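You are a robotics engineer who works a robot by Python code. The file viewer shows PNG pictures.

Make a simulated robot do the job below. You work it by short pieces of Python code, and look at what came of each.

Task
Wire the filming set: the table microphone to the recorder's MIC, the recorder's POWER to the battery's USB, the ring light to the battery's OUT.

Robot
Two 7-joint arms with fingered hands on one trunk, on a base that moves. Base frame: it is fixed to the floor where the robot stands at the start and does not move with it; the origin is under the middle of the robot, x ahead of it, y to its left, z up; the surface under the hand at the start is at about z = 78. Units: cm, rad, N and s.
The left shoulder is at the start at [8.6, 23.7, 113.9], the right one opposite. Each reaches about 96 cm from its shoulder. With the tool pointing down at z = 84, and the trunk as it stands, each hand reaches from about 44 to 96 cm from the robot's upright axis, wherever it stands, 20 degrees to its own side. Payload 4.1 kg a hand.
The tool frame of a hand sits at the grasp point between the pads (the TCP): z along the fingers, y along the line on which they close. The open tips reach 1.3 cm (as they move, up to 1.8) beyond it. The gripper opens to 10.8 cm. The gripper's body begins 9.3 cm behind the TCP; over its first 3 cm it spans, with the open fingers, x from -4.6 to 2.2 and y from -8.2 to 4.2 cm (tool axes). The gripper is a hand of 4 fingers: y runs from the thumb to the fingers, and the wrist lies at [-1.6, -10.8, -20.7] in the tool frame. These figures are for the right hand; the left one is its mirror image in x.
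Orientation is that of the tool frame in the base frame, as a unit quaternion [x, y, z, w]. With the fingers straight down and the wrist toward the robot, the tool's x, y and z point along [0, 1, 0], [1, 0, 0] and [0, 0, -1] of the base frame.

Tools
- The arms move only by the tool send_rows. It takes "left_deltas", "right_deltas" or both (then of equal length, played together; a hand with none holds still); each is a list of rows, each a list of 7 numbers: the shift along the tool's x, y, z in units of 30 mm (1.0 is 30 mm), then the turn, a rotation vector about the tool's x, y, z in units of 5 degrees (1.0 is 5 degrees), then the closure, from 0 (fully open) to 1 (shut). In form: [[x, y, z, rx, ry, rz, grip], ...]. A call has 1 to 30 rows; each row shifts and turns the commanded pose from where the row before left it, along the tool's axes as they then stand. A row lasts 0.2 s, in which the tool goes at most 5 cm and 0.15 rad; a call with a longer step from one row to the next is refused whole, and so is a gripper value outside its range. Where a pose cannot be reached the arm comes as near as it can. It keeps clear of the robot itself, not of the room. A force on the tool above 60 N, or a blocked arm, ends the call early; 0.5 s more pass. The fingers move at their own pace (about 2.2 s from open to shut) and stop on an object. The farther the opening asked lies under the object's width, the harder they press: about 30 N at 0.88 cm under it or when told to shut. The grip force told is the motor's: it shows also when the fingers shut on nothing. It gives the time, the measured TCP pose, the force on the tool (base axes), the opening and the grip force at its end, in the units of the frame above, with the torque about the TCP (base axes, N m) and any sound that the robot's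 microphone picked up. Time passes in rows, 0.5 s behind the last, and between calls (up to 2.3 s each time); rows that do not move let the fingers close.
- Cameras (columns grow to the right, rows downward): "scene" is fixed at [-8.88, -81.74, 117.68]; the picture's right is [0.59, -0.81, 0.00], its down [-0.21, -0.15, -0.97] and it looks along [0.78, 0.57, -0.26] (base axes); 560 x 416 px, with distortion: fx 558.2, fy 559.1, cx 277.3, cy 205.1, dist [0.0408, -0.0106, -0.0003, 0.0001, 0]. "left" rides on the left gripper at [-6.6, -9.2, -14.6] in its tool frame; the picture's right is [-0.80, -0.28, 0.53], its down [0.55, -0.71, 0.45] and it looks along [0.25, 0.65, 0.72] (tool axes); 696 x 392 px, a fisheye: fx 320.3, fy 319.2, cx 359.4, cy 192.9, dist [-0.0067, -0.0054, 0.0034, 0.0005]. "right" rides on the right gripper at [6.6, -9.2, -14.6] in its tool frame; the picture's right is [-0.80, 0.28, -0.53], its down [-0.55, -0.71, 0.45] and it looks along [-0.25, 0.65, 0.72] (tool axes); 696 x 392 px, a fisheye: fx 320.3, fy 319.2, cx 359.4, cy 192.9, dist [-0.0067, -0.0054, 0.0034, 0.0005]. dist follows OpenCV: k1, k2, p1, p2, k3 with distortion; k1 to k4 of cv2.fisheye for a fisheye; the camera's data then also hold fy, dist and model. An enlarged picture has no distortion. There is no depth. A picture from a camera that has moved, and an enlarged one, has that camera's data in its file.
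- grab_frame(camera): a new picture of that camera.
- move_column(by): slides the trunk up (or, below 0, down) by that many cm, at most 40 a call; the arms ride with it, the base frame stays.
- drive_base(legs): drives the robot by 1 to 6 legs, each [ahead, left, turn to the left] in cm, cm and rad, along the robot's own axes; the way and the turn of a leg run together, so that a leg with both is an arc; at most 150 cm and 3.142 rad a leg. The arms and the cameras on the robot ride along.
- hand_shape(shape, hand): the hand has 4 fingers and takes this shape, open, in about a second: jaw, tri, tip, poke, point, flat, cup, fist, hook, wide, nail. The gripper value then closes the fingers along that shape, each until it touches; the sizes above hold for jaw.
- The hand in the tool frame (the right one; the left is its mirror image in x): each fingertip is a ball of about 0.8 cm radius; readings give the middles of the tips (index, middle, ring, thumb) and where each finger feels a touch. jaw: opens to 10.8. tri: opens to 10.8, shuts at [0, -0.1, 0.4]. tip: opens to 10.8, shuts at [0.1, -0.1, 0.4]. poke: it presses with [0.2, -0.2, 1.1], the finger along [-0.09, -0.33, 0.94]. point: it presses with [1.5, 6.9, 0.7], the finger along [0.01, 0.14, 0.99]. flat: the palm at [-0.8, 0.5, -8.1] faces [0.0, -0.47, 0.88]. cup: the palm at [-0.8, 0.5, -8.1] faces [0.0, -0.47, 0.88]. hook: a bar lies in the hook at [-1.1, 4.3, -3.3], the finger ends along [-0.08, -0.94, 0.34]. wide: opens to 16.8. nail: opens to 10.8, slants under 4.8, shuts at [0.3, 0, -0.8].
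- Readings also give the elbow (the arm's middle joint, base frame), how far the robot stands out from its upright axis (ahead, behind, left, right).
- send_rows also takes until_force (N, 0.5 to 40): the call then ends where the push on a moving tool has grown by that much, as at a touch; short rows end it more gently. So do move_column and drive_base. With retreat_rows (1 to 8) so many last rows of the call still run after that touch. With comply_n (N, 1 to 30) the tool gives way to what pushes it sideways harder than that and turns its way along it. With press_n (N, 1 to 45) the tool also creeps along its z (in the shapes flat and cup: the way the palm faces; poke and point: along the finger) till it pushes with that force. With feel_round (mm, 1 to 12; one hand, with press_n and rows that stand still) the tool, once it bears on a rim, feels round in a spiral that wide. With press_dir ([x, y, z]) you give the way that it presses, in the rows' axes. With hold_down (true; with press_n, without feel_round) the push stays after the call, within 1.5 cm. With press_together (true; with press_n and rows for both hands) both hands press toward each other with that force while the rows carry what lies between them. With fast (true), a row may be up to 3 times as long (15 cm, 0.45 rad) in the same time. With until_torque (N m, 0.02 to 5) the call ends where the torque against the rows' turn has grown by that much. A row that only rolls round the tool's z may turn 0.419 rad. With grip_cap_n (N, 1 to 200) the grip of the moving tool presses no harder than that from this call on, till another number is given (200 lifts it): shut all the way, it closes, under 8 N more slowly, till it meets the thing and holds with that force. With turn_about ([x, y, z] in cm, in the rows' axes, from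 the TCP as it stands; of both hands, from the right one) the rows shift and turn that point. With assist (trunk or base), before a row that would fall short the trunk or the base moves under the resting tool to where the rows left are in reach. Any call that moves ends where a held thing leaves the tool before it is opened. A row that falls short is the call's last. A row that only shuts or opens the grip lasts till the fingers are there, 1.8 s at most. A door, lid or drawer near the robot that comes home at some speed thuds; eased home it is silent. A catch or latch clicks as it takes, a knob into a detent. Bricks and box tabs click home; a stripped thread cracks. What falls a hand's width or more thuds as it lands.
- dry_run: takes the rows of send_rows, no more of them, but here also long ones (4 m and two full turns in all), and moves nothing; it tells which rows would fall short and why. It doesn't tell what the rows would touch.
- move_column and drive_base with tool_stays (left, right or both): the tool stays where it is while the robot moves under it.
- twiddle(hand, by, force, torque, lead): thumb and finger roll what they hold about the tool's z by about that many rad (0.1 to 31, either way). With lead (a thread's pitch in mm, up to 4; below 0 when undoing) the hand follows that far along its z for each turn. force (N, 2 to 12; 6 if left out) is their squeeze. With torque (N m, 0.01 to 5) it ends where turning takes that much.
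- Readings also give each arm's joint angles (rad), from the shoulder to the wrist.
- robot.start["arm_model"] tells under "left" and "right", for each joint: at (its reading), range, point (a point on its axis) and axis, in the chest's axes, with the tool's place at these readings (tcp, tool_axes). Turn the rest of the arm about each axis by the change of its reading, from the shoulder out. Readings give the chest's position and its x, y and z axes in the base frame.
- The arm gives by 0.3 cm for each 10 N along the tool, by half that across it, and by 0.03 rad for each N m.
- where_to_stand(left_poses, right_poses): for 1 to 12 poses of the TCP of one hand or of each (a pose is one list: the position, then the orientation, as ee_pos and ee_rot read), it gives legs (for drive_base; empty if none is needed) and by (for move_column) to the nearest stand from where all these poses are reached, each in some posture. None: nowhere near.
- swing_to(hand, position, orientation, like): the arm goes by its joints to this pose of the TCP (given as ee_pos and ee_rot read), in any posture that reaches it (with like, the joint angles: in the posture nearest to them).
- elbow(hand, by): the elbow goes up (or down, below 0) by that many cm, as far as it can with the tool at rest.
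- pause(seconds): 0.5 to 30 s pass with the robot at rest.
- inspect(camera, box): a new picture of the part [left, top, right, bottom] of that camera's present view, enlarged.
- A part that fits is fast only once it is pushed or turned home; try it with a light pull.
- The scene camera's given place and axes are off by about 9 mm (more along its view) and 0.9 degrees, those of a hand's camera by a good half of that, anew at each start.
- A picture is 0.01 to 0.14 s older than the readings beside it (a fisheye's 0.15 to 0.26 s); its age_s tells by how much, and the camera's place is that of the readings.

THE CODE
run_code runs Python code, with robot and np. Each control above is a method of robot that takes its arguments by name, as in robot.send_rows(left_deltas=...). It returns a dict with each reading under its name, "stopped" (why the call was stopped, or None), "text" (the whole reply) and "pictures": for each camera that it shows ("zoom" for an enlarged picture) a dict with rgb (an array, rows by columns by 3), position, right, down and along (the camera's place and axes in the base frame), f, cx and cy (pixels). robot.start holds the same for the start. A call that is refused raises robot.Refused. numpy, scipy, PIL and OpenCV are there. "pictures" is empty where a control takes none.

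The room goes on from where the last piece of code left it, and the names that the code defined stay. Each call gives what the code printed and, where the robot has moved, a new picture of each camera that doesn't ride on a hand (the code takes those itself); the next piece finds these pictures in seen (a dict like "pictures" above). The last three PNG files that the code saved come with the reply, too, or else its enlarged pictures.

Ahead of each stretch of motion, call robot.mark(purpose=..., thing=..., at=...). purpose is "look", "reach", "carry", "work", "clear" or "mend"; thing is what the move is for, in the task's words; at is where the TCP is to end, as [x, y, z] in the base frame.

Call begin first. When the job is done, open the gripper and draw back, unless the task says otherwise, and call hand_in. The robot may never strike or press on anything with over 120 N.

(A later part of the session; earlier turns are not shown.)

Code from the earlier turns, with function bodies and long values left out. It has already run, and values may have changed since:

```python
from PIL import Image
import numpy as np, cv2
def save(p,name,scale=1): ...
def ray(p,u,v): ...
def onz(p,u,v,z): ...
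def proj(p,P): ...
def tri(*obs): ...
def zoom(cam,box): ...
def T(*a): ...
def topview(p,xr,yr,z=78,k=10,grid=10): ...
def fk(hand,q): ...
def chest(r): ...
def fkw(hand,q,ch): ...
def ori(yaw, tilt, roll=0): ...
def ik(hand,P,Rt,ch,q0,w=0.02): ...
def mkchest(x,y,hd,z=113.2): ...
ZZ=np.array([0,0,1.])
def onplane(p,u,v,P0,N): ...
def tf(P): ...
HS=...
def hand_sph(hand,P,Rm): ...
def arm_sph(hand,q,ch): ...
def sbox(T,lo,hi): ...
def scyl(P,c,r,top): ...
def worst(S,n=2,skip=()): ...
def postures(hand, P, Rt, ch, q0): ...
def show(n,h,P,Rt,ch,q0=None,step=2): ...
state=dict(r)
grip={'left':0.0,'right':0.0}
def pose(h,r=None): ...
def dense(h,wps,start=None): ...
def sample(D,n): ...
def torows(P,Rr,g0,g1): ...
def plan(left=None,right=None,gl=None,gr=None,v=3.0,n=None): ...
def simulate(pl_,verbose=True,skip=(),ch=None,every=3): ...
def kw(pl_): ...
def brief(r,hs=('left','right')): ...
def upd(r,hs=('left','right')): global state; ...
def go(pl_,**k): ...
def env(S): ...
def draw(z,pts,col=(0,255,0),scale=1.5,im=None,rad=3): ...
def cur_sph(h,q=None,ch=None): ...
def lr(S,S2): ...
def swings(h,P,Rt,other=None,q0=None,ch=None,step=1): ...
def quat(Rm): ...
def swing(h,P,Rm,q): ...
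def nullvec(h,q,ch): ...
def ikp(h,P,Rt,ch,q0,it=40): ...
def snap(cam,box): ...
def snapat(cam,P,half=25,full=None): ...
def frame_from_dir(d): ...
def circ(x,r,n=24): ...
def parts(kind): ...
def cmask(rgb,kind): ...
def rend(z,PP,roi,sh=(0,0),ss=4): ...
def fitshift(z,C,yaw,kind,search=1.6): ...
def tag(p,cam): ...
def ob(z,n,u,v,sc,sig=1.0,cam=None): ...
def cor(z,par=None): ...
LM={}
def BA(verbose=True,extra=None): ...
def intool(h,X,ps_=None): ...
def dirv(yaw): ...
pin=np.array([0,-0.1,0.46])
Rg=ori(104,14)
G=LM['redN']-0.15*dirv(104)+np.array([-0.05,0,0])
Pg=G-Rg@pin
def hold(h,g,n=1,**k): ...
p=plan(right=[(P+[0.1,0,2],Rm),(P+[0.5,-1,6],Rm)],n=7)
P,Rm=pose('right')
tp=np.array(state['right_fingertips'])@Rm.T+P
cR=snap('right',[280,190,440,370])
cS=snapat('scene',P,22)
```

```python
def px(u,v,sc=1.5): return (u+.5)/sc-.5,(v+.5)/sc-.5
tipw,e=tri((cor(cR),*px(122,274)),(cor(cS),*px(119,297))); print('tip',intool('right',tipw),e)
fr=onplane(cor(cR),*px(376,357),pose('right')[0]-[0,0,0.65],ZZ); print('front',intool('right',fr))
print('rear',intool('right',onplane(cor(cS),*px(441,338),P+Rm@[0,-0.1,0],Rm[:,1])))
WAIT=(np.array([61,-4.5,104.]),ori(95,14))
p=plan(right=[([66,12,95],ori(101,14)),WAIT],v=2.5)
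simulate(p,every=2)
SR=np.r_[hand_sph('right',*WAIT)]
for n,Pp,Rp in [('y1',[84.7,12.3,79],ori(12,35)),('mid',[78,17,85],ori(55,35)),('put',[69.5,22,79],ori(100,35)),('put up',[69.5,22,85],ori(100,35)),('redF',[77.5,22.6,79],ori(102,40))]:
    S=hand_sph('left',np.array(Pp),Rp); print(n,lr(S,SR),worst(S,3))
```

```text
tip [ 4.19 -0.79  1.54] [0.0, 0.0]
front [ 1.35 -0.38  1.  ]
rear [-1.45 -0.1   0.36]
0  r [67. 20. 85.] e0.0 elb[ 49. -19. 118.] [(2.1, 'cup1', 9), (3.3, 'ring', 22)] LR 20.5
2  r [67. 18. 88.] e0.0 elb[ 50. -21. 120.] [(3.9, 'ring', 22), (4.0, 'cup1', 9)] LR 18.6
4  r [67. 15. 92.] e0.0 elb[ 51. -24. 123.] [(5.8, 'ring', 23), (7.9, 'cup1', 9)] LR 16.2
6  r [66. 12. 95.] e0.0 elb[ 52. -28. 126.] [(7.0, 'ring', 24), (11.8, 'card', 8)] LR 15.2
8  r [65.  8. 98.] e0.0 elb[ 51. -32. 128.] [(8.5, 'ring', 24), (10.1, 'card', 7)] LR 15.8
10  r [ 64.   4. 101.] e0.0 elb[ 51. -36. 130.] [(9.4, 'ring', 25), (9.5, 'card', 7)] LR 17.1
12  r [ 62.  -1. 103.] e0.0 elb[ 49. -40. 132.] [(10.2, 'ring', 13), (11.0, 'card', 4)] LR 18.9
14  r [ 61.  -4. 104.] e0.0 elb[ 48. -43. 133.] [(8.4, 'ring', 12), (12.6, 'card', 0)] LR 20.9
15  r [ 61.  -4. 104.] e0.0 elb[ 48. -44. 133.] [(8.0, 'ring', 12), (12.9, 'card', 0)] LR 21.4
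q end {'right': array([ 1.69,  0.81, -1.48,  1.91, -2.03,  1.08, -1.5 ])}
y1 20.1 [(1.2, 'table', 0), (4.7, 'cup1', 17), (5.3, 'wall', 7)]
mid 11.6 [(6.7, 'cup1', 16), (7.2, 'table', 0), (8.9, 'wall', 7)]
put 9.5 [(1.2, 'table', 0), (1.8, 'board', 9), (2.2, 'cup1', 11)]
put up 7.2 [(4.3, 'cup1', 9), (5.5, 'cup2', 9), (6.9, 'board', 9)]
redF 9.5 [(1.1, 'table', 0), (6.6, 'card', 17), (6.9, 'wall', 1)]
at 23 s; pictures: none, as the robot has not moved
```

```python
robot.mark(purpose='carry',thing='microphone lead, first plug',at=list(WAIT[0]))
go(p)
cS=snap('scene',[80,120,240,270]); save(cS,'z1.png',2)
cL=snap('left',[500,60,696,392]); save(cL,'z2.png',1.5)
Lf=robot.grab_frame(camera='left')['pictures']['left']
Image.fromarray(topview(cor(tag(Lf,'left')),(55,95),(-15,45),78.3,18)).save('t1.png')
```

```text
t 26.9 stopped None base [4.08, -6.7, -0.004] chest z 122.33 out [80.5, 28.9, 54.7, 44.0]
right pos [60.96, -4.56, 103.67] rot [0.671, 0.731, 0.084, -0.092] F [-0.7, 0.5, -0.1] T [0.01, 0.01, 0.02] w 0.51 gf 14.9 
   tips [0.27, 0.93, 0.46] [0.07, -1.2, 0.27] elb [48.17, -44.29, 132.64] q [1.656, 0.803, -1.447, 1.934, -2.068, 1.105, -1.485]
  >> right_touch: [[0.26, 0.6, 0.66], -, -, [0.1, -0.71, 0.59]]
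  >> right joints allow a turn about the tool's z of: [5.236, -0.698]
  >> stops so far: 1
  err right [-0.04 -0.06 -0.33] [ 0.31  0.06 -0.09]
at 27 s; pictures: scene, z1.png, z2.png, t1.png
```

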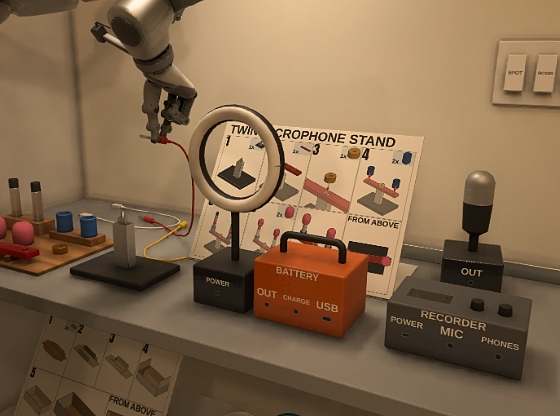

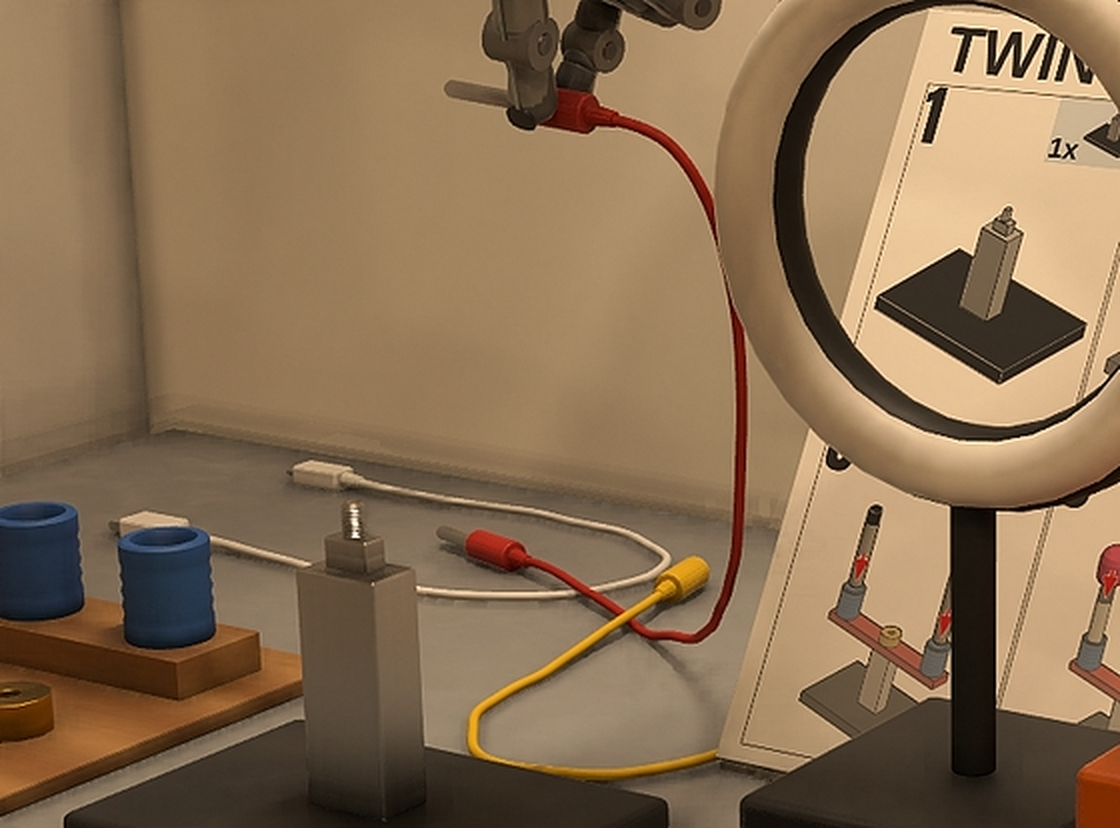

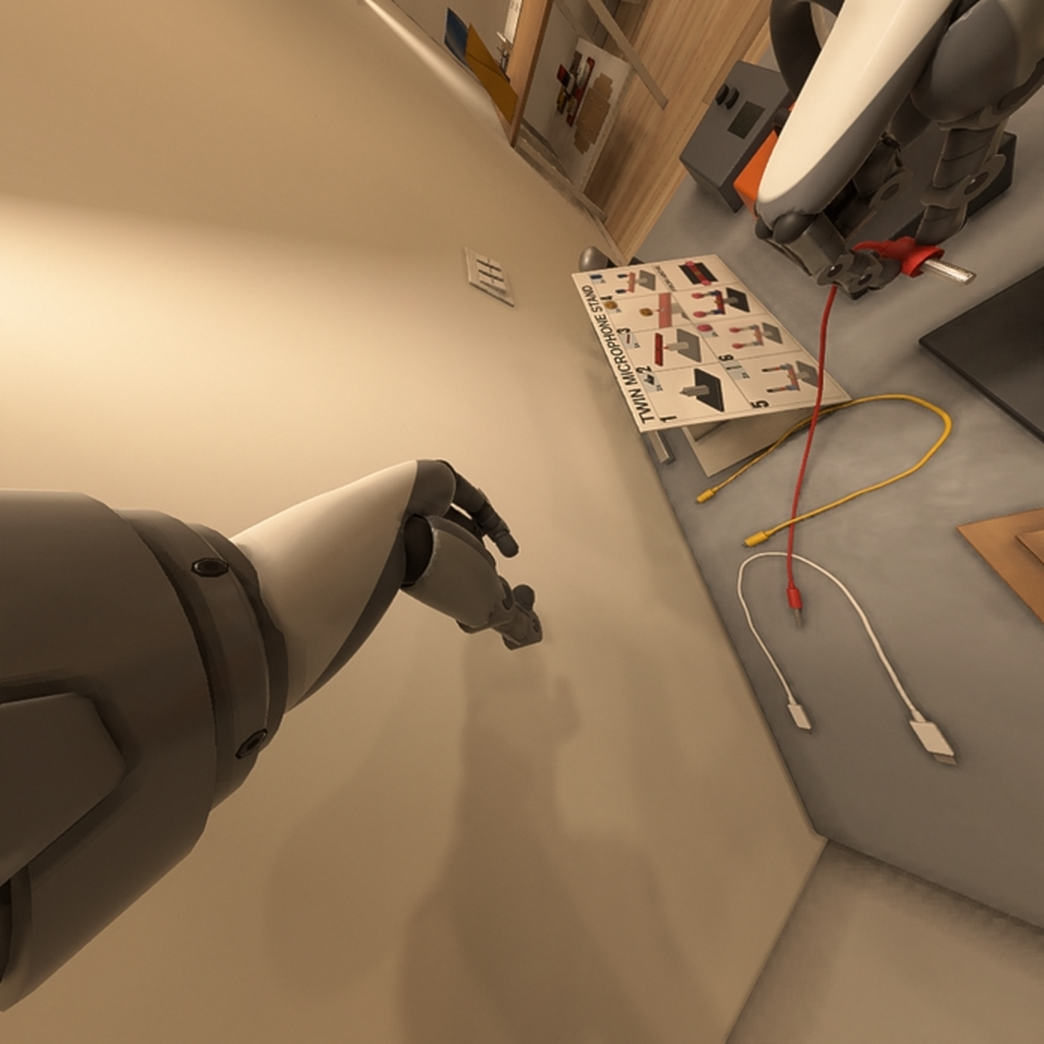

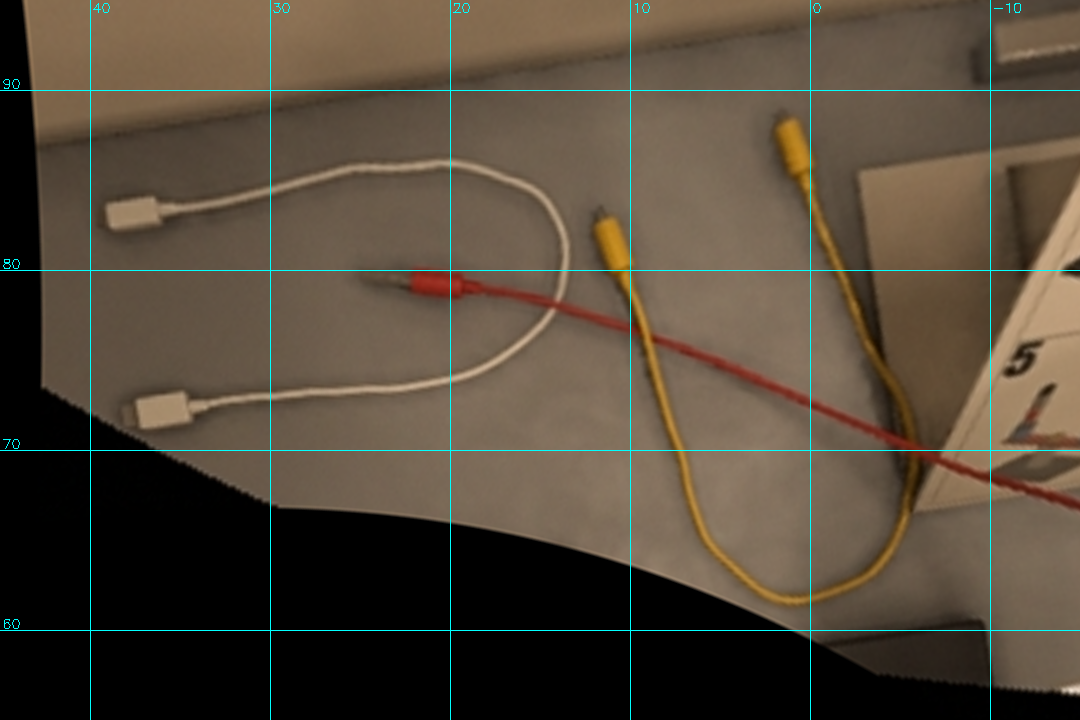

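```python
P,Rm=pose('right'); tp=np.array(state['right_fingertips'])@Rm.T+P
cRb=snap('right',[280,190,440,370]); Image.fromarray(draw(cor(cRb),tp)).save('z2.png')
cLb=snapat('left',P,14); Image.fromarray(draw(cor(cLb),tp)).save('z1.png')
cSb=snapat('scene',P,22); Image.fromarray(draw(cor(cSb),tp)).save('z3.png')
def locate(kind,C,yaw,zc_,cams=('left','right','scene')):
    out=[]
    for cam in cams:
        z=cor(snapat(cam,C,22 if cam!='scene' else 25)); C1=np.array(C,float); best=None
        for it in range(2):
            cand=[(fitshift(z,C1,yw,kind,1.2),yw) for yw in np.arange(yaw-16,yaw+17,2)]
            cand=[c for c in cand if c[0] is not None]
            if not cand: break
            o,yw=max(cand,key=lambda c:c[0][1]); C1=onz(z,*o[0],zc_); best=(C1,yw,o[1],z,o[0])
        if best: print(cam,best[0],best[1],round(best[2],2)); out.append(best)
    return out
o1=locate('yel',[81.4,11,78.68],17,78.68,('left','scene'))
o2=locate('red',[79.2,20.8,78.72],85,78.72,('left','scene'))
```

```text
left [81.16 11.1  78.68] 21 0.96
scene [81.2  11.01 78.68] 19 0.94
left [79.13 20.75 78.72] 83 0.95
scene [79.02 20.49 78.72] 83 0.91
at 27 s; pictures: z2.png, z1.png, z3.png
```

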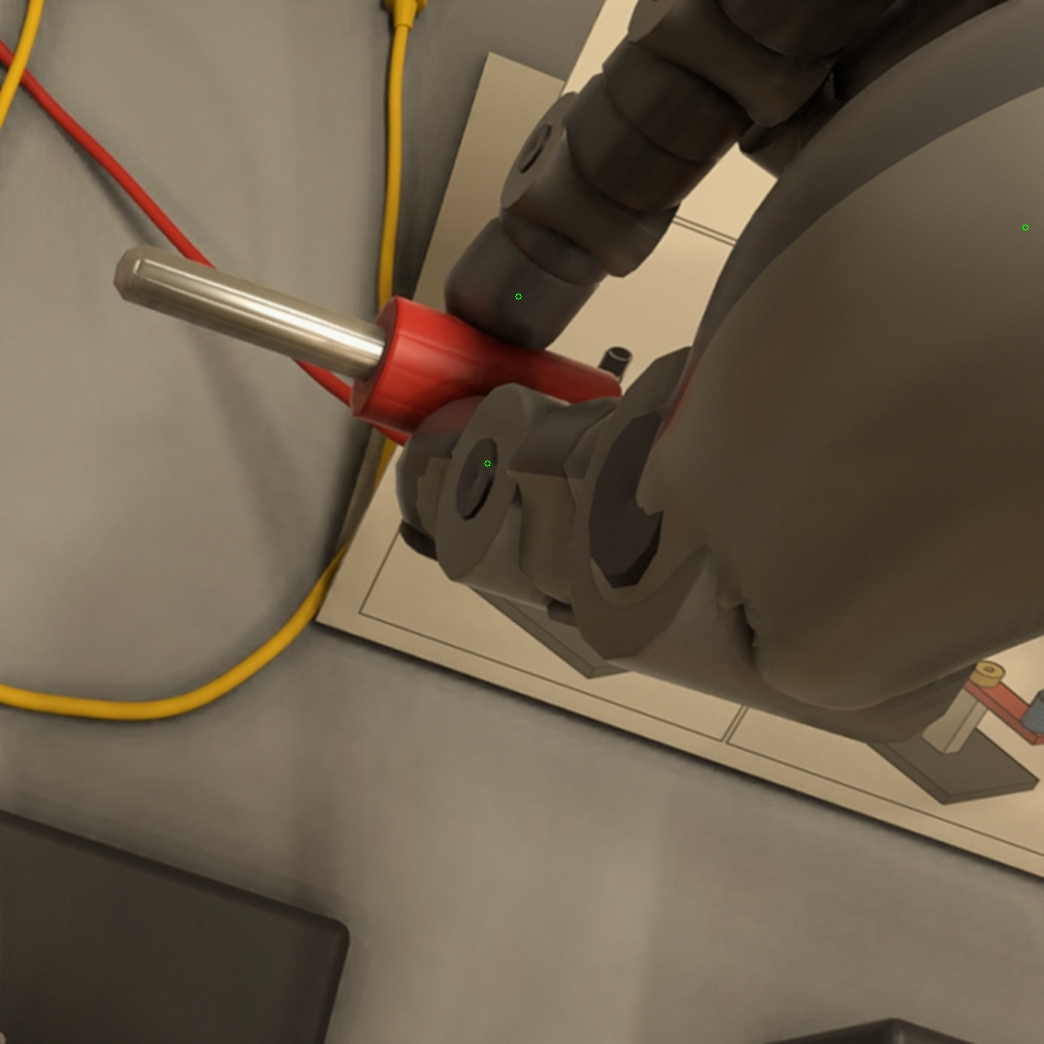

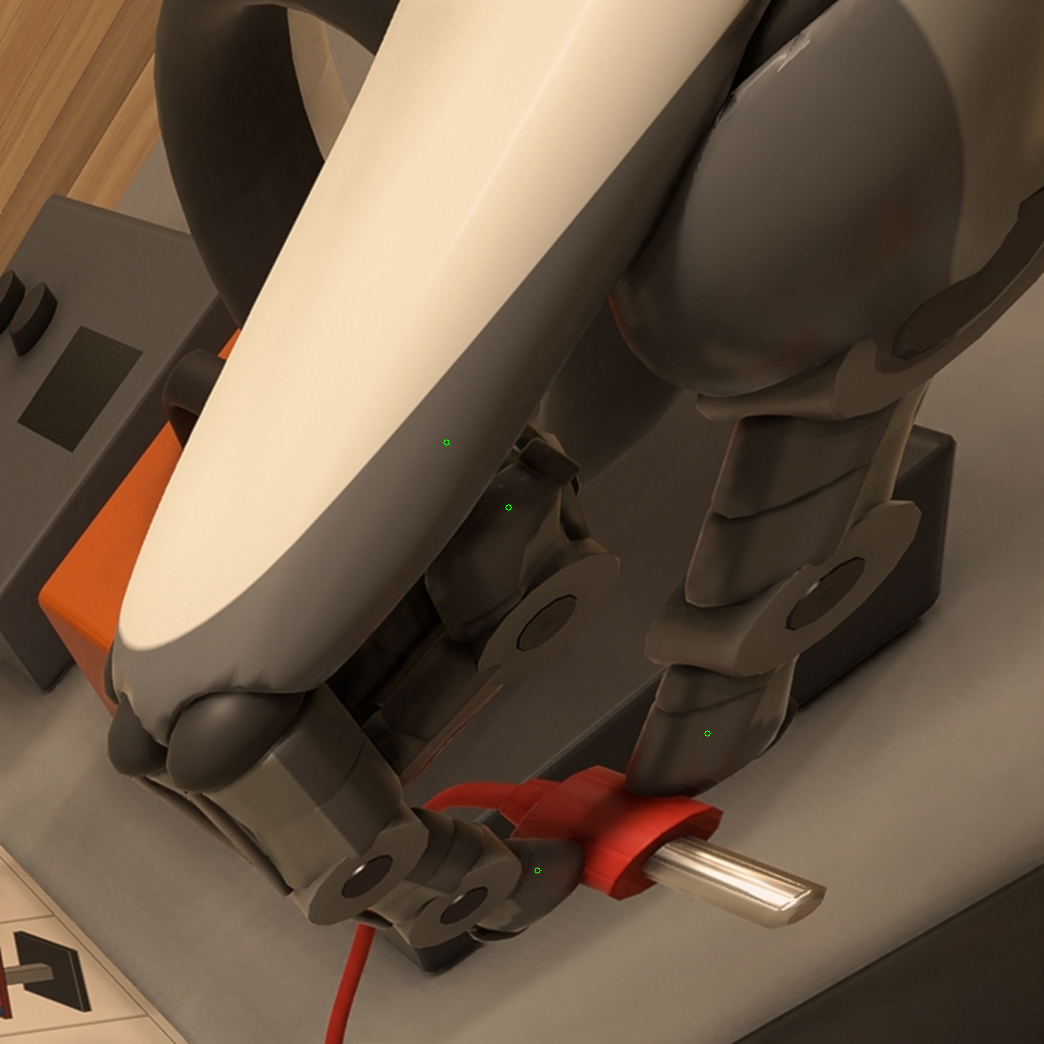

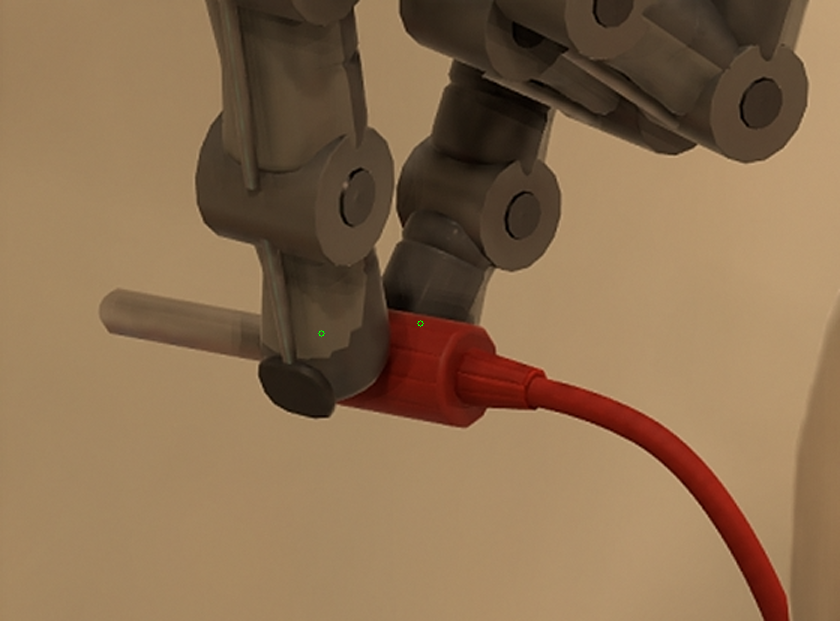

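```python
HS[:10]=[[0.3,2.8,-1.5,1.1],[0.5,3.8,-3.6,1.2],[0.9,3,-8.5,1.4],[-1,0.2,-3.6,1.1],[-1,3.2,-3.2,1.1],[-1,3,-8.5,1.4],[-2.75,-0.5,-4.2,1.1],[-2.75,3,-3.5,1.1],[-3.2,2.7,-8.5,1.4],[-0.1,-2.7,-1.9,1.3]]
HS[10]=[-0.2,-4,-5,1.7]
def pinchframe(h,k=1.0):
    u=np.array([0.22*(1 if h=='right' else -1)*k,2.18,0.19*k]); u/=np.linalg.norm(u)
    x=np.array([1,0,0.])-u[0]*u; x/=np.linalg.norm(x); return np.stack([x,u,np.cross(x,u)],1)
def gori(h,yaw,tilt,k=0.7): return ori(yaw,tilt)@pinchframe(h,k).T
PIN={'right':np.array([0.1,-0.12,0.40]),'left':np.array([-0.1,-0.12,0.40])}
Ry=gori('left',20,38); Gy=np.array([81.17,11.07,78.8]); Py=Gy-Ry@PIN['left']
print(worst(hand_sph('left',Py,Ry),4))
QL=swings('left',Py+[-0.5,0,8],Ry)
```

```text
[(-0.7, 'cup1', 17), (1.2, 'table', 9), (4.1, 'board', 16), (4.5, 'cup2', 17)]
0 [ 1.72  0.68 -2.56  1.33 -1.17 -0.4   2.64] [ 50.  28. 131.] (-0.8, 'wall', 0, 0.43) end (6.4, 'cup1', 16) LR 4.6
1 [ 1.69  0.71 -2.49  1.33 -1.18 -0.36  2.59] [ 49.  29. 130.] (-1.0, 'wall', 0, 0.43) end (6.4, 'cup1', 16) LR 5.4
2 [ 1.6   0.8  -2.31  1.34 -1.16 -0.27  2.43] [ 48.  32. 128.] (-1.5, 'wall', 0, 0.43) end (6.4, 'cup1', 16) LR 7.3
3 [ 1.52  0.85 -2.17  1.35 -1.08 -0.2   2.23] [ 47.  35. 126.] (-1.7, 'wall', 0, 0.43) end (6.4, 'cup1', 16) LR 9.1
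4 [ 1.45  0.88 -2.07  1.37 -0.93 -0.18  2.  ] [ 46.  36. 124.] (-1.7, 'wall', 0, 0.43) end (5.7, 'lwall', 22) LR 10.6
5 [ 1.4   0.9  -2.    1.39 -0.76 -0.17  1.77] [ 46.  37. 123.] (-1.5, 'wall', 0, 0.43) end (4.6, 'lwall', 22) LR 11.8
6 [ 1.35  0.91 -1.94  1.42 -0.59 -0.18  1.55] [ 45.  38. 122.] (-1.2, 'wall', 0, 0.5) end (3.7, 'lwall', 22) LR 12.7
7 [ 1.3   0.92 -1.88  1.46 -0.41 -0.2   1.32] [ 45.  39. 120.] (-0.8, 'wall', 7, 0.5) end (2.9, 'lwall', 22) LR 13.5
8 [ 1.25  0.93 -1.81  1.49 -0.24 -0.23  1.1 ] [ 44.  39. 119.] (-0.3, 'wall', 7, 0.5) end (2.2, 'lwall', 22) LR 14.2
9 [ 1.2   0.93 -1.73  1.53 -0.07 -0.26  0.88] [ 43.  40. 118.] (0.3, 'wall', 7, 0.5) end (1.6, 'lwall', 22) LR 14.8
10 [ 1.13  0.93 -1.63  1.56  0.09 -0.3   0.66] [ 43.  40. 116.] (1.0, 'wall', 7, 0.5) end (1.1, 'lwall', 22) LR 15.0
11 [ 1.06  0.92 -1.51  1.59  0.24 -0.35  0.44] [ 42.  40. 114.] (0.6, 'lwall', 22, 1.0) end (0.6, 'lwall', 22) LR 15.2
12 [ 0.98  0.9  -1.38  1.62  0.36 -0.42  0.24] [ 41.  41. 112.] (0.4, 'lwall', 22, 1.0) end (0.4, 'lwall', 22) LR 15.2
13 [ 0.89  0.87 -1.22  1.64  0.47 -0.49  0.04] [ 40.  40. 109.] (0.5, 'lwall', 22, 1.0) end (0.5, 'lwall', 22) LR 15.2
14 [ 0.8   0.82 -1.05  1.65  0.55 -0.58 -0.15] [ 39.  40. 106.] (1.0, 'lwall', 22, 1.0) end (1.0, 'lwall', 22) LR 15.2
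15 [ 0.72  0.74 -0.88  1.65  0.6  -0.67 -0.33] [ 38.  38. 103.] (1.8, 'lwall', 22, 0.14) end (2.3, 'lwall', 22) LR 15.2
16 [ 0.64  0.64 -0.71  1.65  0.62 -0.78 -0.51] [36. 36. 99.] (2.1, 'lwall', 22, 0.14) end (4.4, 'lwall', 22) LR 15.2
17 [ 0.58  0.52 -0.53  1.65  0.61 -0.89 -0.67] [35. 32. 96.] (2.5, 'lwall', 22, 0.14) end (6.1, 'balls', 22) LR 15.1
18 [ 0.54  0.38 -0.36  1.64  0.58 -1.   -0.84] [34. 28. 93.] (3.0, 'lwall', 22, 0.14) end (5.2, 'balls', 23) LR 14.4
19 [ 0.52  0.24 -0.2   1.63  0.53 -1.1  -1.  ] [34. 23. 91.] (3.6, 'lwall', 22, 0.14) end (4.3, 'balls', 23) LR 13.9
20 [ 0.53  0.09 -0.03  1.62  0.46 -1.19 -1.16] [34. 18. 91.] (4.3, 'balls', 22, 0.86) end (4.4, 'balls', 23) LR 13.7
21 [ 0.56 -0.05  0.14  1.6   0.37 -1.27 -1.32] [34. 13. 91.] (4.7, 'balls', 22, 0.86) end (5.8, 'table', 22) LR 14.1
22 [ 0.62 -0.18  0.32  1.59  0.28 -1.33 -1.48] [35.  9. 93.] (5.1, 'wall', 7, 0.71) end (6.4, 'cup1', 16) LR 14.1
23 [ 0.7  -0.29  0.51  1.57  0.19 -1.37 -1.63] [36.  5. 95.] (4.0, 'wall', 7, 0.71) end (6.4, 'cup1', 16) LR 12.5
24 [ 0.8  -0.38  0.72  1.56  0.09 -1.39 -1.77] [37.  1. 97.] (2.9, 'wall', 7, 0.71) end (6.4, 'cup1', 16) LR 10.5
at 27 s; pictures: none, as the robot has not moved
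```

```python
Ry=gori('left',22,18); Gy=np.array([81.17,11.07,78.8]); Py=Gy-Ry@PIN['left']
print(worst(hand_sph('left',Py,Ry),4))
QL=swings('left',Py+[-0.3,0,8],Ry,step=2)
p=plan(left=[(Py+[-0.3,0,8],Ry)],gl=.78,v=3); simulate(p,every=2)
```

```text
[(1.5, 'table', 9), (5.1, 'cup1', 16), (7.1, 'wall', 7), (8.0, 'cup2', 17)]
0 [ 0.71  0.17  0.3   1.17 -2.53  1.38  1.81] [40. 21. 96.] (2.2, 'wall', 0, 0.21) end (4.7, 'balls', 22) LR 16.4
2 [ 0.72  0.4  -0.08  1.13 -2.21  1.2   1.99] [40. 28. 98.] (0.6, 'wall', 0, 0.21) end (6.4, 'balls', 22) LR 15.6
4 [ 0.79  0.6  -0.47  1.1  -1.91  0.98  2.11] [ 41.  34. 103.] (-1.0, 'wall', 0, 0.29) end (7.3, 'lwall', 22) LR 15.2
6 [ 0.93  0.75 -0.88  1.1  -1.6   0.76  2.16] [ 43.  37. 109.] (-2.3, 'wall', 0, 0.36) end (4.5, 'lwall', 22) LR 14.8
8 [ 1.09  0.84 -1.29  1.11 -1.27  0.55  2.12] [ 44.  38. 114.] (-3.1, 'wall', 0, 0.36) end (3.8, 'lwall', 22) LR 14.4
10 [ 1.25  0.87 -1.64  1.15 -0.89  0.37  1.96] [ 45.  37. 119.] (-3.4, 'wall', 0, 0.43) end (4.3, 'lwall', 22) LR 14.0
12 [ 1.36  0.87 -1.9   1.22 -0.47  0.24  1.69] [ 46.  36. 122.] (-2.9, 'wall', 7, 0.5) end (5.3, 'lwall', 22) LR 13.9
14 [ 1.44  0.86 -2.05  1.31 -0.03  0.14  1.34] [ 47.  36. 124.] (-1.5, 'wall', 7, 0.5) end (6.1, 'lwall', 22) LR 13.6
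16 [ 1.48  0.86 -2.1   1.4   0.4   0.07  0.94] [ 47.  35. 125.] (0.5, 'wall', 7, 0.5) end (6.6, 'lwall', 22) LR 13.2
18 [ 1.49  0.86 -2.08  1.48  0.82 -0.01  0.53] [ 47.  35. 125.] (2.5, 'lwall', 22, 0.14) end (6.7, 'lwall', 22) LR 12.8
20 [ 1.44  0.88 -1.93  1.52  1.17 -0.13  0.12] [ 47.  36. 124.] (2.3, 'lwall', 22, 0.14) end (5.8, 'lwall', 22) LR 13.4
22 [ 1.24  0.9  -1.57  1.53  1.27 -0.37 -0.16] [ 45.  38. 119.] (1.9, 'lwall', 22, 0.14) end (3.4, 'lwall', 22) LR 15.3
24 [ 1.    0.84 -1.14  1.52  1.2  -0.64 -0.34] [ 43.  38. 112.] (1.8, 'lwall', 22, 0.14) end (2.7, 'lwall', 22) LR 16.6
26 [ 0.81  0.68 -0.74  1.5   1.06 -0.92 -0.51] [ 41.  35. 104.] (2.2, 'lwall', 22, 0.14) end (5.3, 'lwall', 22) LR 16.8
28 [ 0.7   0.44 -0.36  1.47  0.87 -1.18 -0.71] [39. 29. 98.] (3.0, 'lwall', 22, 0.14) end (6.3, 'balls', 22) LR 16.5
30 [ 0.69  0.17 -0.01  1.43  0.63 -1.4  -0.95] [39. 20. 95.] (4.2, 'lwall', 22, 0.14) end (4.5, 'balls', 22) LR 16.3
32 [ 0.77 -0.07  0.34  1.38  0.36 -1.53 -1.21] [40. 12. 96.] (2.4, 'wall', 7, 0.71) end (7.4, 'wall', 7) LR 14.7
34 [ 0.93 -0.24  0.73  1.33  0.08 -1.57 -1.46] [ 42.   5. 100.] (0.1, 'wall', 7, 0.71) end (7.0, 'post', 22) LR 10.3
36 [ 1.15 -0.33  1.15  1.28 -0.19 -1.54 -1.7 ] [ 43.   1. 106.] (-2.0, 'wall', 7, 0.71) end (7.4, 'wall', 7) LR 4.9
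38 [ 1.38 -0.33  1.58  1.22 -0.44 -1.46 -1.9 ] [ 46.  -1. 112.] (-3.3, 'wall', 0, 0.71) end (7.4, 'wall', 7) LR -1.4
40 [ 1.58 -0.25  2.01  1.17 -0.7  -1.32 -2.09] [ 48.   0. 118.] (-3.7, 'wall', 0, 0.71) end (7.4, 'wall', 7) LR -5.8
42 [ 1.74 -0.1   2.43  1.13 -0.98 -1.15 -2.25] [ 49.   3. 125.] (-3.3, 'lwall', 15, 0.57) end (7.4, 'wall', 7) LR -3.8
0  l [ 81.  15. 125.] e0.0 elb[ 44.  40. 128.] [(1.9, 'lwall', 22), (7.4, 'wall', 7)] LR 21.4
2  l [ 81.  15. 121.] e0.0 elb[ 44.  40. 126.] [(1.4, 'lwall', 22), (7.4, 'wall', 7)] LR 19.9
4  l [ 81.  14. 116.] e0.0 elb[ 43.  40. 122.] [(0.8, 'lwall', 22), (7.4, 'wall', 7)] LR 18.1
6  l [ 81.  13. 110.] e0.0 elb[ 43.  41. 119.] [(0.6, 'lwall', 22), (7.4, 'wall', 7)] LR 17.3
8  l [ 81.  13. 104.] e0.0 elb[ 43.  40. 116.] [(0.8, 'lwall', 22), (7.4, 'wall', 7)] LR 16.6
10  l [81. 12. 98.] e0.0 elb[ 42.  40. 113.] [(1.4, 'lwall', 22), (7.4, 'wall', 7)] LR 16.1
12  l [81. 12. 92.] e0.0 elb[ 42.  39. 110.] [(2.3, 'lwall', 22), (7.4, 'wall', 7)] LR 16.5
14  l [81. 11. 88.] e0.0 elb[ 42.  38. 108.] [(3.3, 'lwall', 22), (7.4, 'wall', 7)] LR 17.3
15  l [81. 11. 87.] e0.0 elb[ 42.  38. 108.] [(3.5, 'lwall', 22), (7.4, 'wall', 7)] LR 17.5
q end {'left': array([ 0.9 ,  0.78, -0.95,  1.51,  1.14, -0.77, -0.42])}
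at 27 s; pictures: none, as the robot has not moved
```

```python
robot.mark(purpose='reach',thing='ring light lead (its end lies over the microphone lead)',at=list(Py))
upd(robot.hand_shape(shape='tip',hand='left'),()); grip['left']=0
swing('left',Py+[-0.3,0,8],Ry,QL[27])
o1=locate('yel',[81.17,11.07,78.68],20,78.68,('left',))
save(o1[0][3],'z1.png',1)
Lf=robot.grab_frame(camera='left')['pictures']['left']; save(Lf,'l0.png',2)
print(state['right_width'],state['right_fingertips'])
```

```text
t 28.0 stopped None base [4.08, -6.7, -0.004] chest z 122.33 out [81.3, 28.9, 54.7, 44.0]
  >> stops so far: 1
t 28.7 stopped stopped (right hand): the held thing left the tool; the commanded pose is now the measured one base [4.08, -6.7, -0.004] chest z 122.33 out [81.3, 28.9, 54.7, 44.0]
left pos [80.91, 15.0, 124.99] rot [0.927, 0.246, 0.273, -0.074] F [-0.1, 0.4, -0.7] T [-0.01, -0.01, -0.01] w 10.52 gf 0.1 
   tips [-0.08, 6.04, 0.29] [0.69, -6.13, 0.2] elb [43.53, 39.61, 127.89] q [1.389, 1.009, -0.812, 1.714, 1.239, -1.265, -0.243]
  >> stops so far: 1
  >> stopped (right hand): the held thing left the tool; the commanded pose is now the measured one
  err [ 0.03  4.02 37.77] [ 10.99 -11.04   5.56]
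left [81.42 11.2  78.68] 20 0.96
0.0 [[0.19, 0.59, 0.5], [-0.95, -0.4, -5.2], [-2.7, -0.81, -5.93], [0.11, -0.88, 0.37]]
at 29 s; pictures: scene, z1.png, l0.png
```

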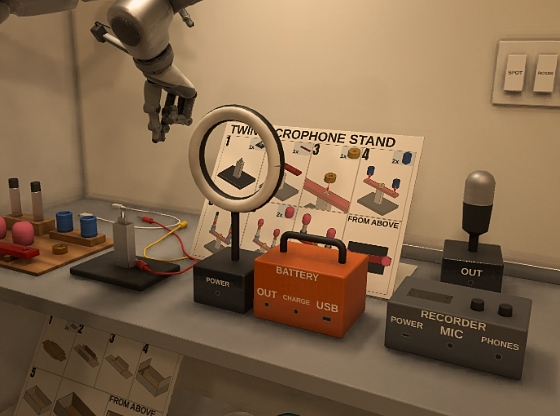

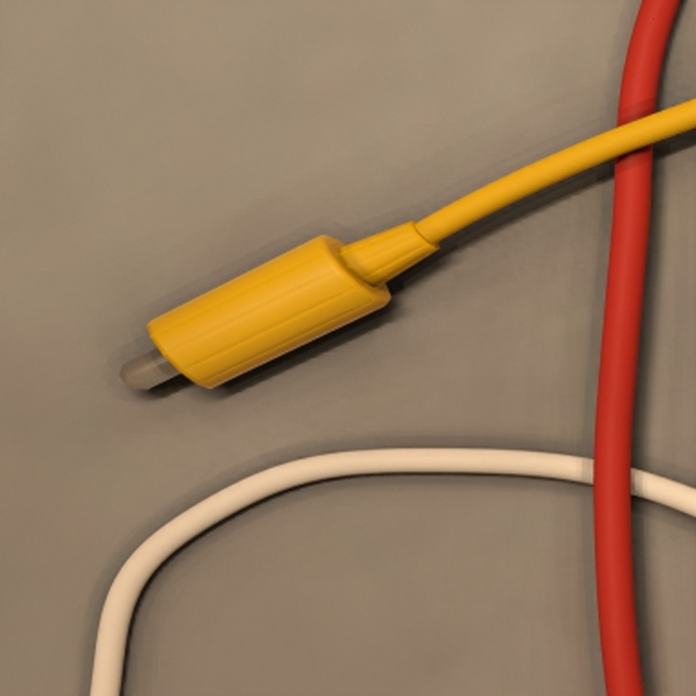

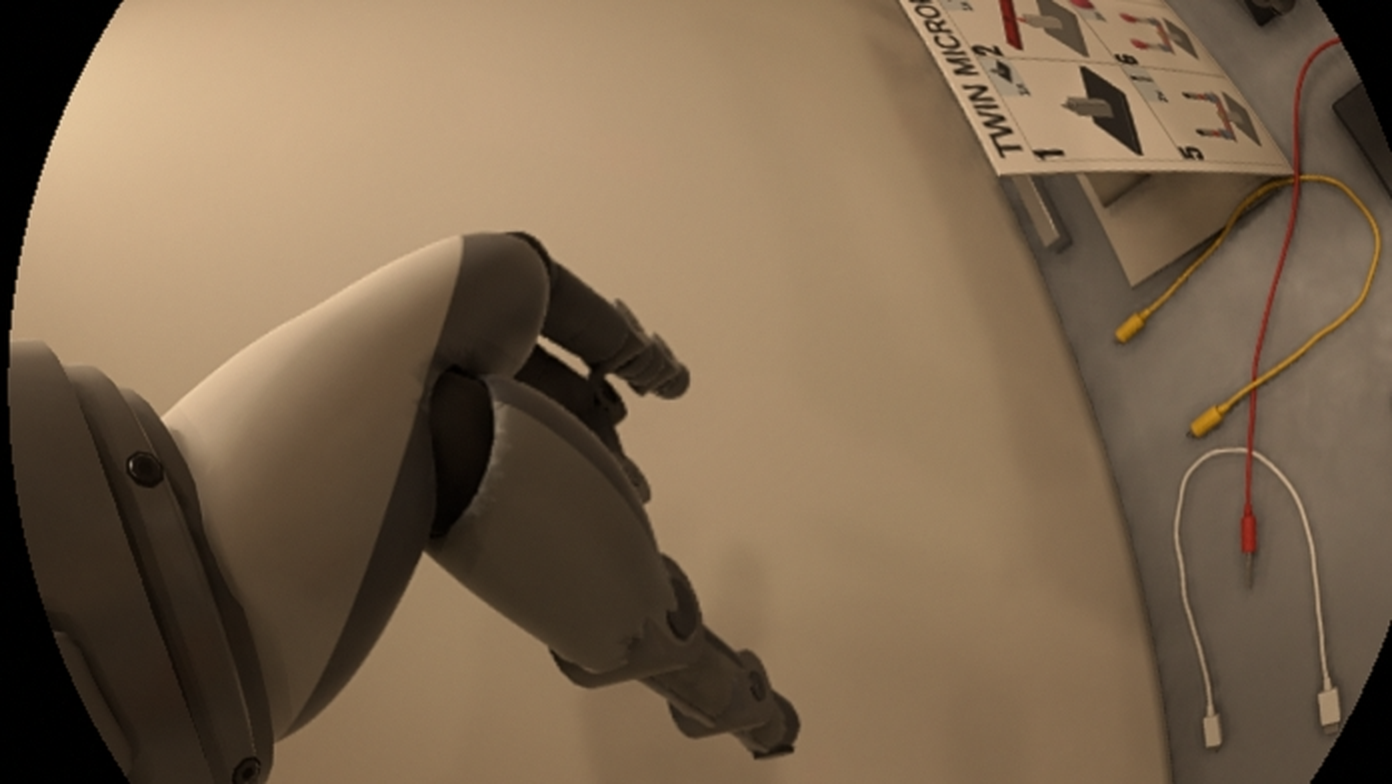

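```python
cS=snap('scene',[60,190,230,300]); save(cS,'z1.png',2)
Rf=robot.grab_frame(camera='right')['pictures']['right']; save(Rf,'r0.png',2)
Image.fromarray(topview(cor(tag(Rf,'right')),(40,95),(-30,45),78.5,15)).save('t1.png')
print(state['text'])
```

```text
time: 28.7
left_ee_pos: [80.91, 15.0, 124.99]
left_ee_rot: [0.927, 0.246, 0.273, -0.074]
left_contact_force: [-0.1, 0.4, -0.7]
left_torque: [-0.01, -0.01, -0.01]
left_width: 10.52
left_finger_force: 0.1
left_shape: tip
left_fingertips: [[-0.08, 6.04, 0.29], [0.99, -0.38, -4.96], [2.73, -0.68, -5.87], [0.69, -6.13, 0.2]]
left_joint angles: [1.389, 1.009, -0.812, 1.714, 1.239, -1.265, -0.243]
left_elbow: [43.53, 39.61, 127.89]
right_ee_pos: [60.94, -4.56, 103.68]
right_ee_rot: [0.671, 0.731, 0.084, -0.092]
right_contact_force: [-0.1, 0.2, -0.3]
right_torque: [0.01, 0.02, -0.01]
right_width: 0.0
right_finger_force: 9.4
right_shape: tip
right_fingertips: [[0.19, 0.59, 0.5], [-0.95, -0.4, -5.2], [-2.7, -0.81, -5.93], [0.11, -0.88, 0.37]]
right_joint angles: [1.656, 0.803, -1.447, 1.934, -2.068, 1.107, -1.485]
right_elbow: [48.17, -44.29, 132.64]
trunk travel left (down, up): [-73.2, 20.8]
robot x, y, heading: [4.08, -6.7, -0.004]
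stands out: [81.3, 28.9, 54.7, 44.0]
chest position: [4.61, -6.76, 122.33]
chest axes: [[1.0, -0.0012, -0.0047], [0.0012, 1.0, -0.0007], [0.0047, 0.0007, 1.0]]
stops so far: 1
stopped (right hand): the held thing left the tool; the commanded pose is now the measured one
at 29 s; pictures: z1.png, r0.png, t1.png
```

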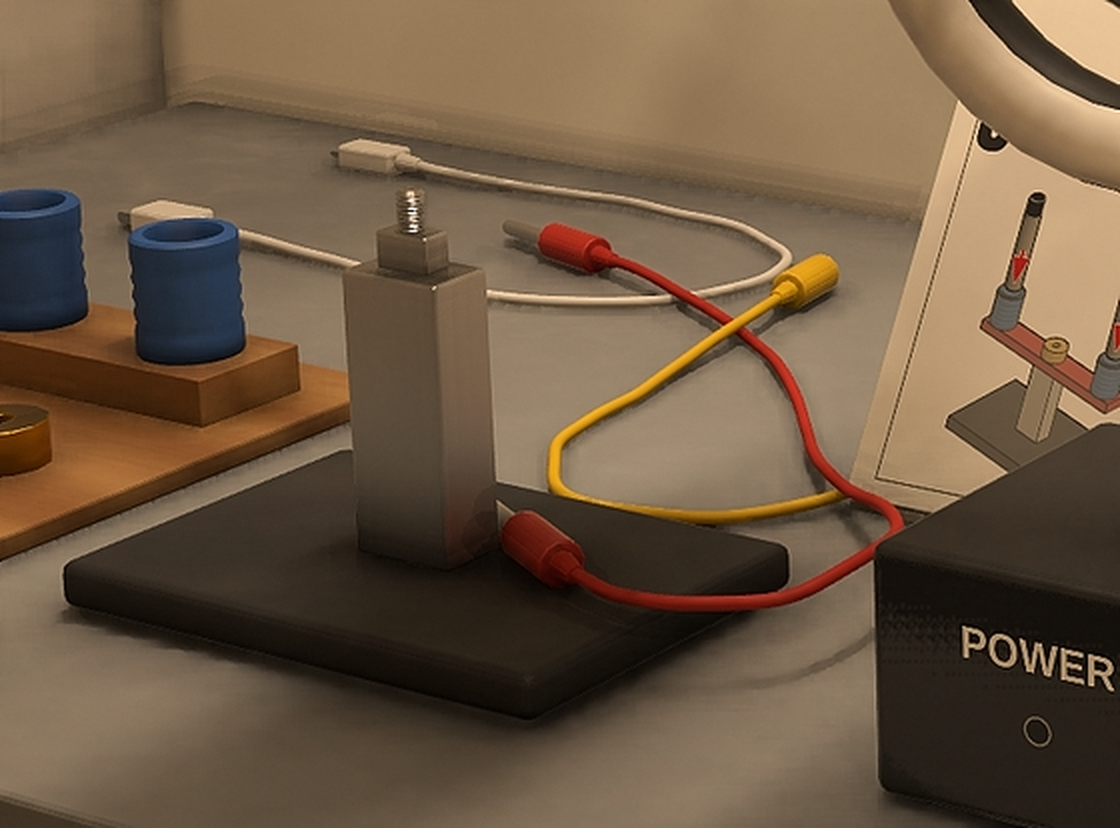

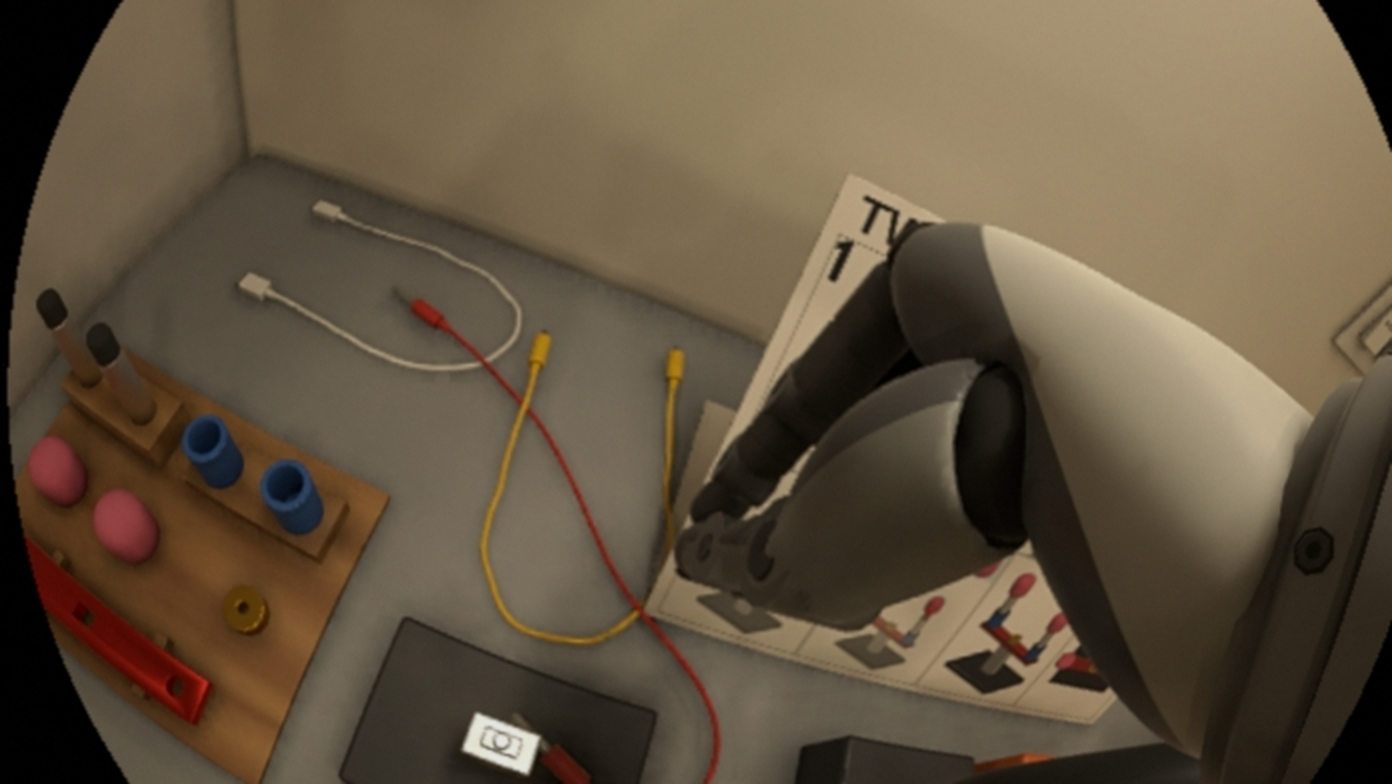

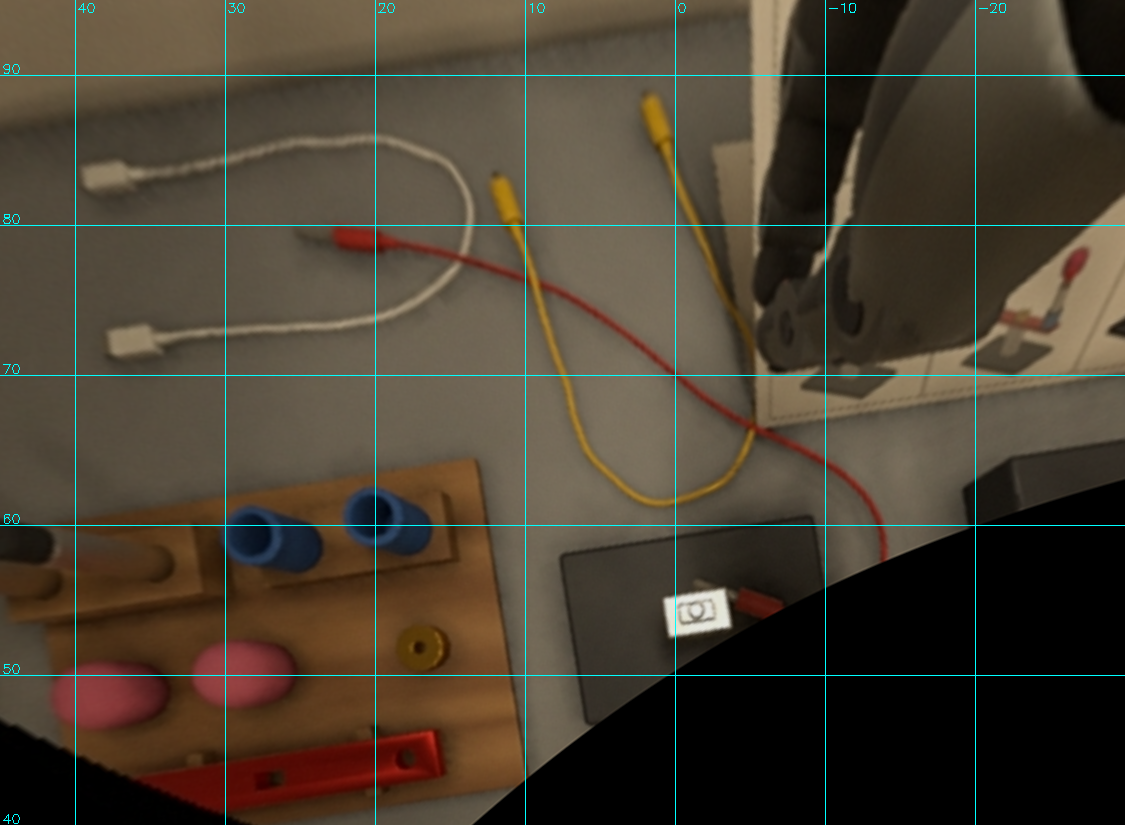

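```python
Gy=np.array([81.3,11.13,78.8]); Py=Gy-Ry@PIN['left']
QL=swings('left',Py+[-0.3,0,8],Ry,step=100)
i=int(np.argmin([np.linalg.norm(q-np.array([0.75,0.56,-0.55,1.49,0.97,-1.05,-0.6])) for q in QL])); print(i,QL[i])
robot.mark(purpose='reach',thing='ring light lead (its end lies over the microphone lead)',at=list(Py))
swing('left',Py+[-0.3,0,8],Ry,QL[i])
o1=locate('yel',[81.3,11.13,78.68],20,78.68,('left','right','scene'))
save(o1[0][3],'z1.png',1)
Lf=robot.grab_frame(camera='left')['pictures']['left']; save(Lf,'l0.png',2)
```

```text
0 [ 0.71  0.18  0.29  1.16 -2.51  1.37  1.81] [40. 21. 96.] (2.1, 'wall', 0, 0.21) end (4.8, 'balls', 22) LR 16.6
27 [ 0.74  0.56 -0.54  1.48  0.98 -1.05 -0.61]
t 30.7 stopped None base [4.08, -6.7, -0.004] chest z 122.48 out [81.2, 28.9, 48.3, 44.0]
left pos [81.14, 10.96, 87.16] rot [0.963, 0.216, 0.163, 0.006] F [-0.6, 0.9, -0.6] T [-0.03, -0.03, 0.0] w 10.53 gf 0.0 
   tips [-0.08, 6.04, 0.29] [0.69, -6.13, 0.2] elb [39.33, 32.91, 100.82] q [0.735, 0.572, -0.548, 1.503, 0.974, -1.051, -0.6]
  >> stops so far: 1
  err [ 0.13 -0.08 -0.06] [-0.05 -0.22 -0.21]
left [81.4  11.03 78.68] 20 0.95
right [81.08 10.97 78.68] 20 0.96
scene [81.24 11.04 78.68] 18 0.96
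at 31 s; pictures: scene, z1.png, l0.png
```

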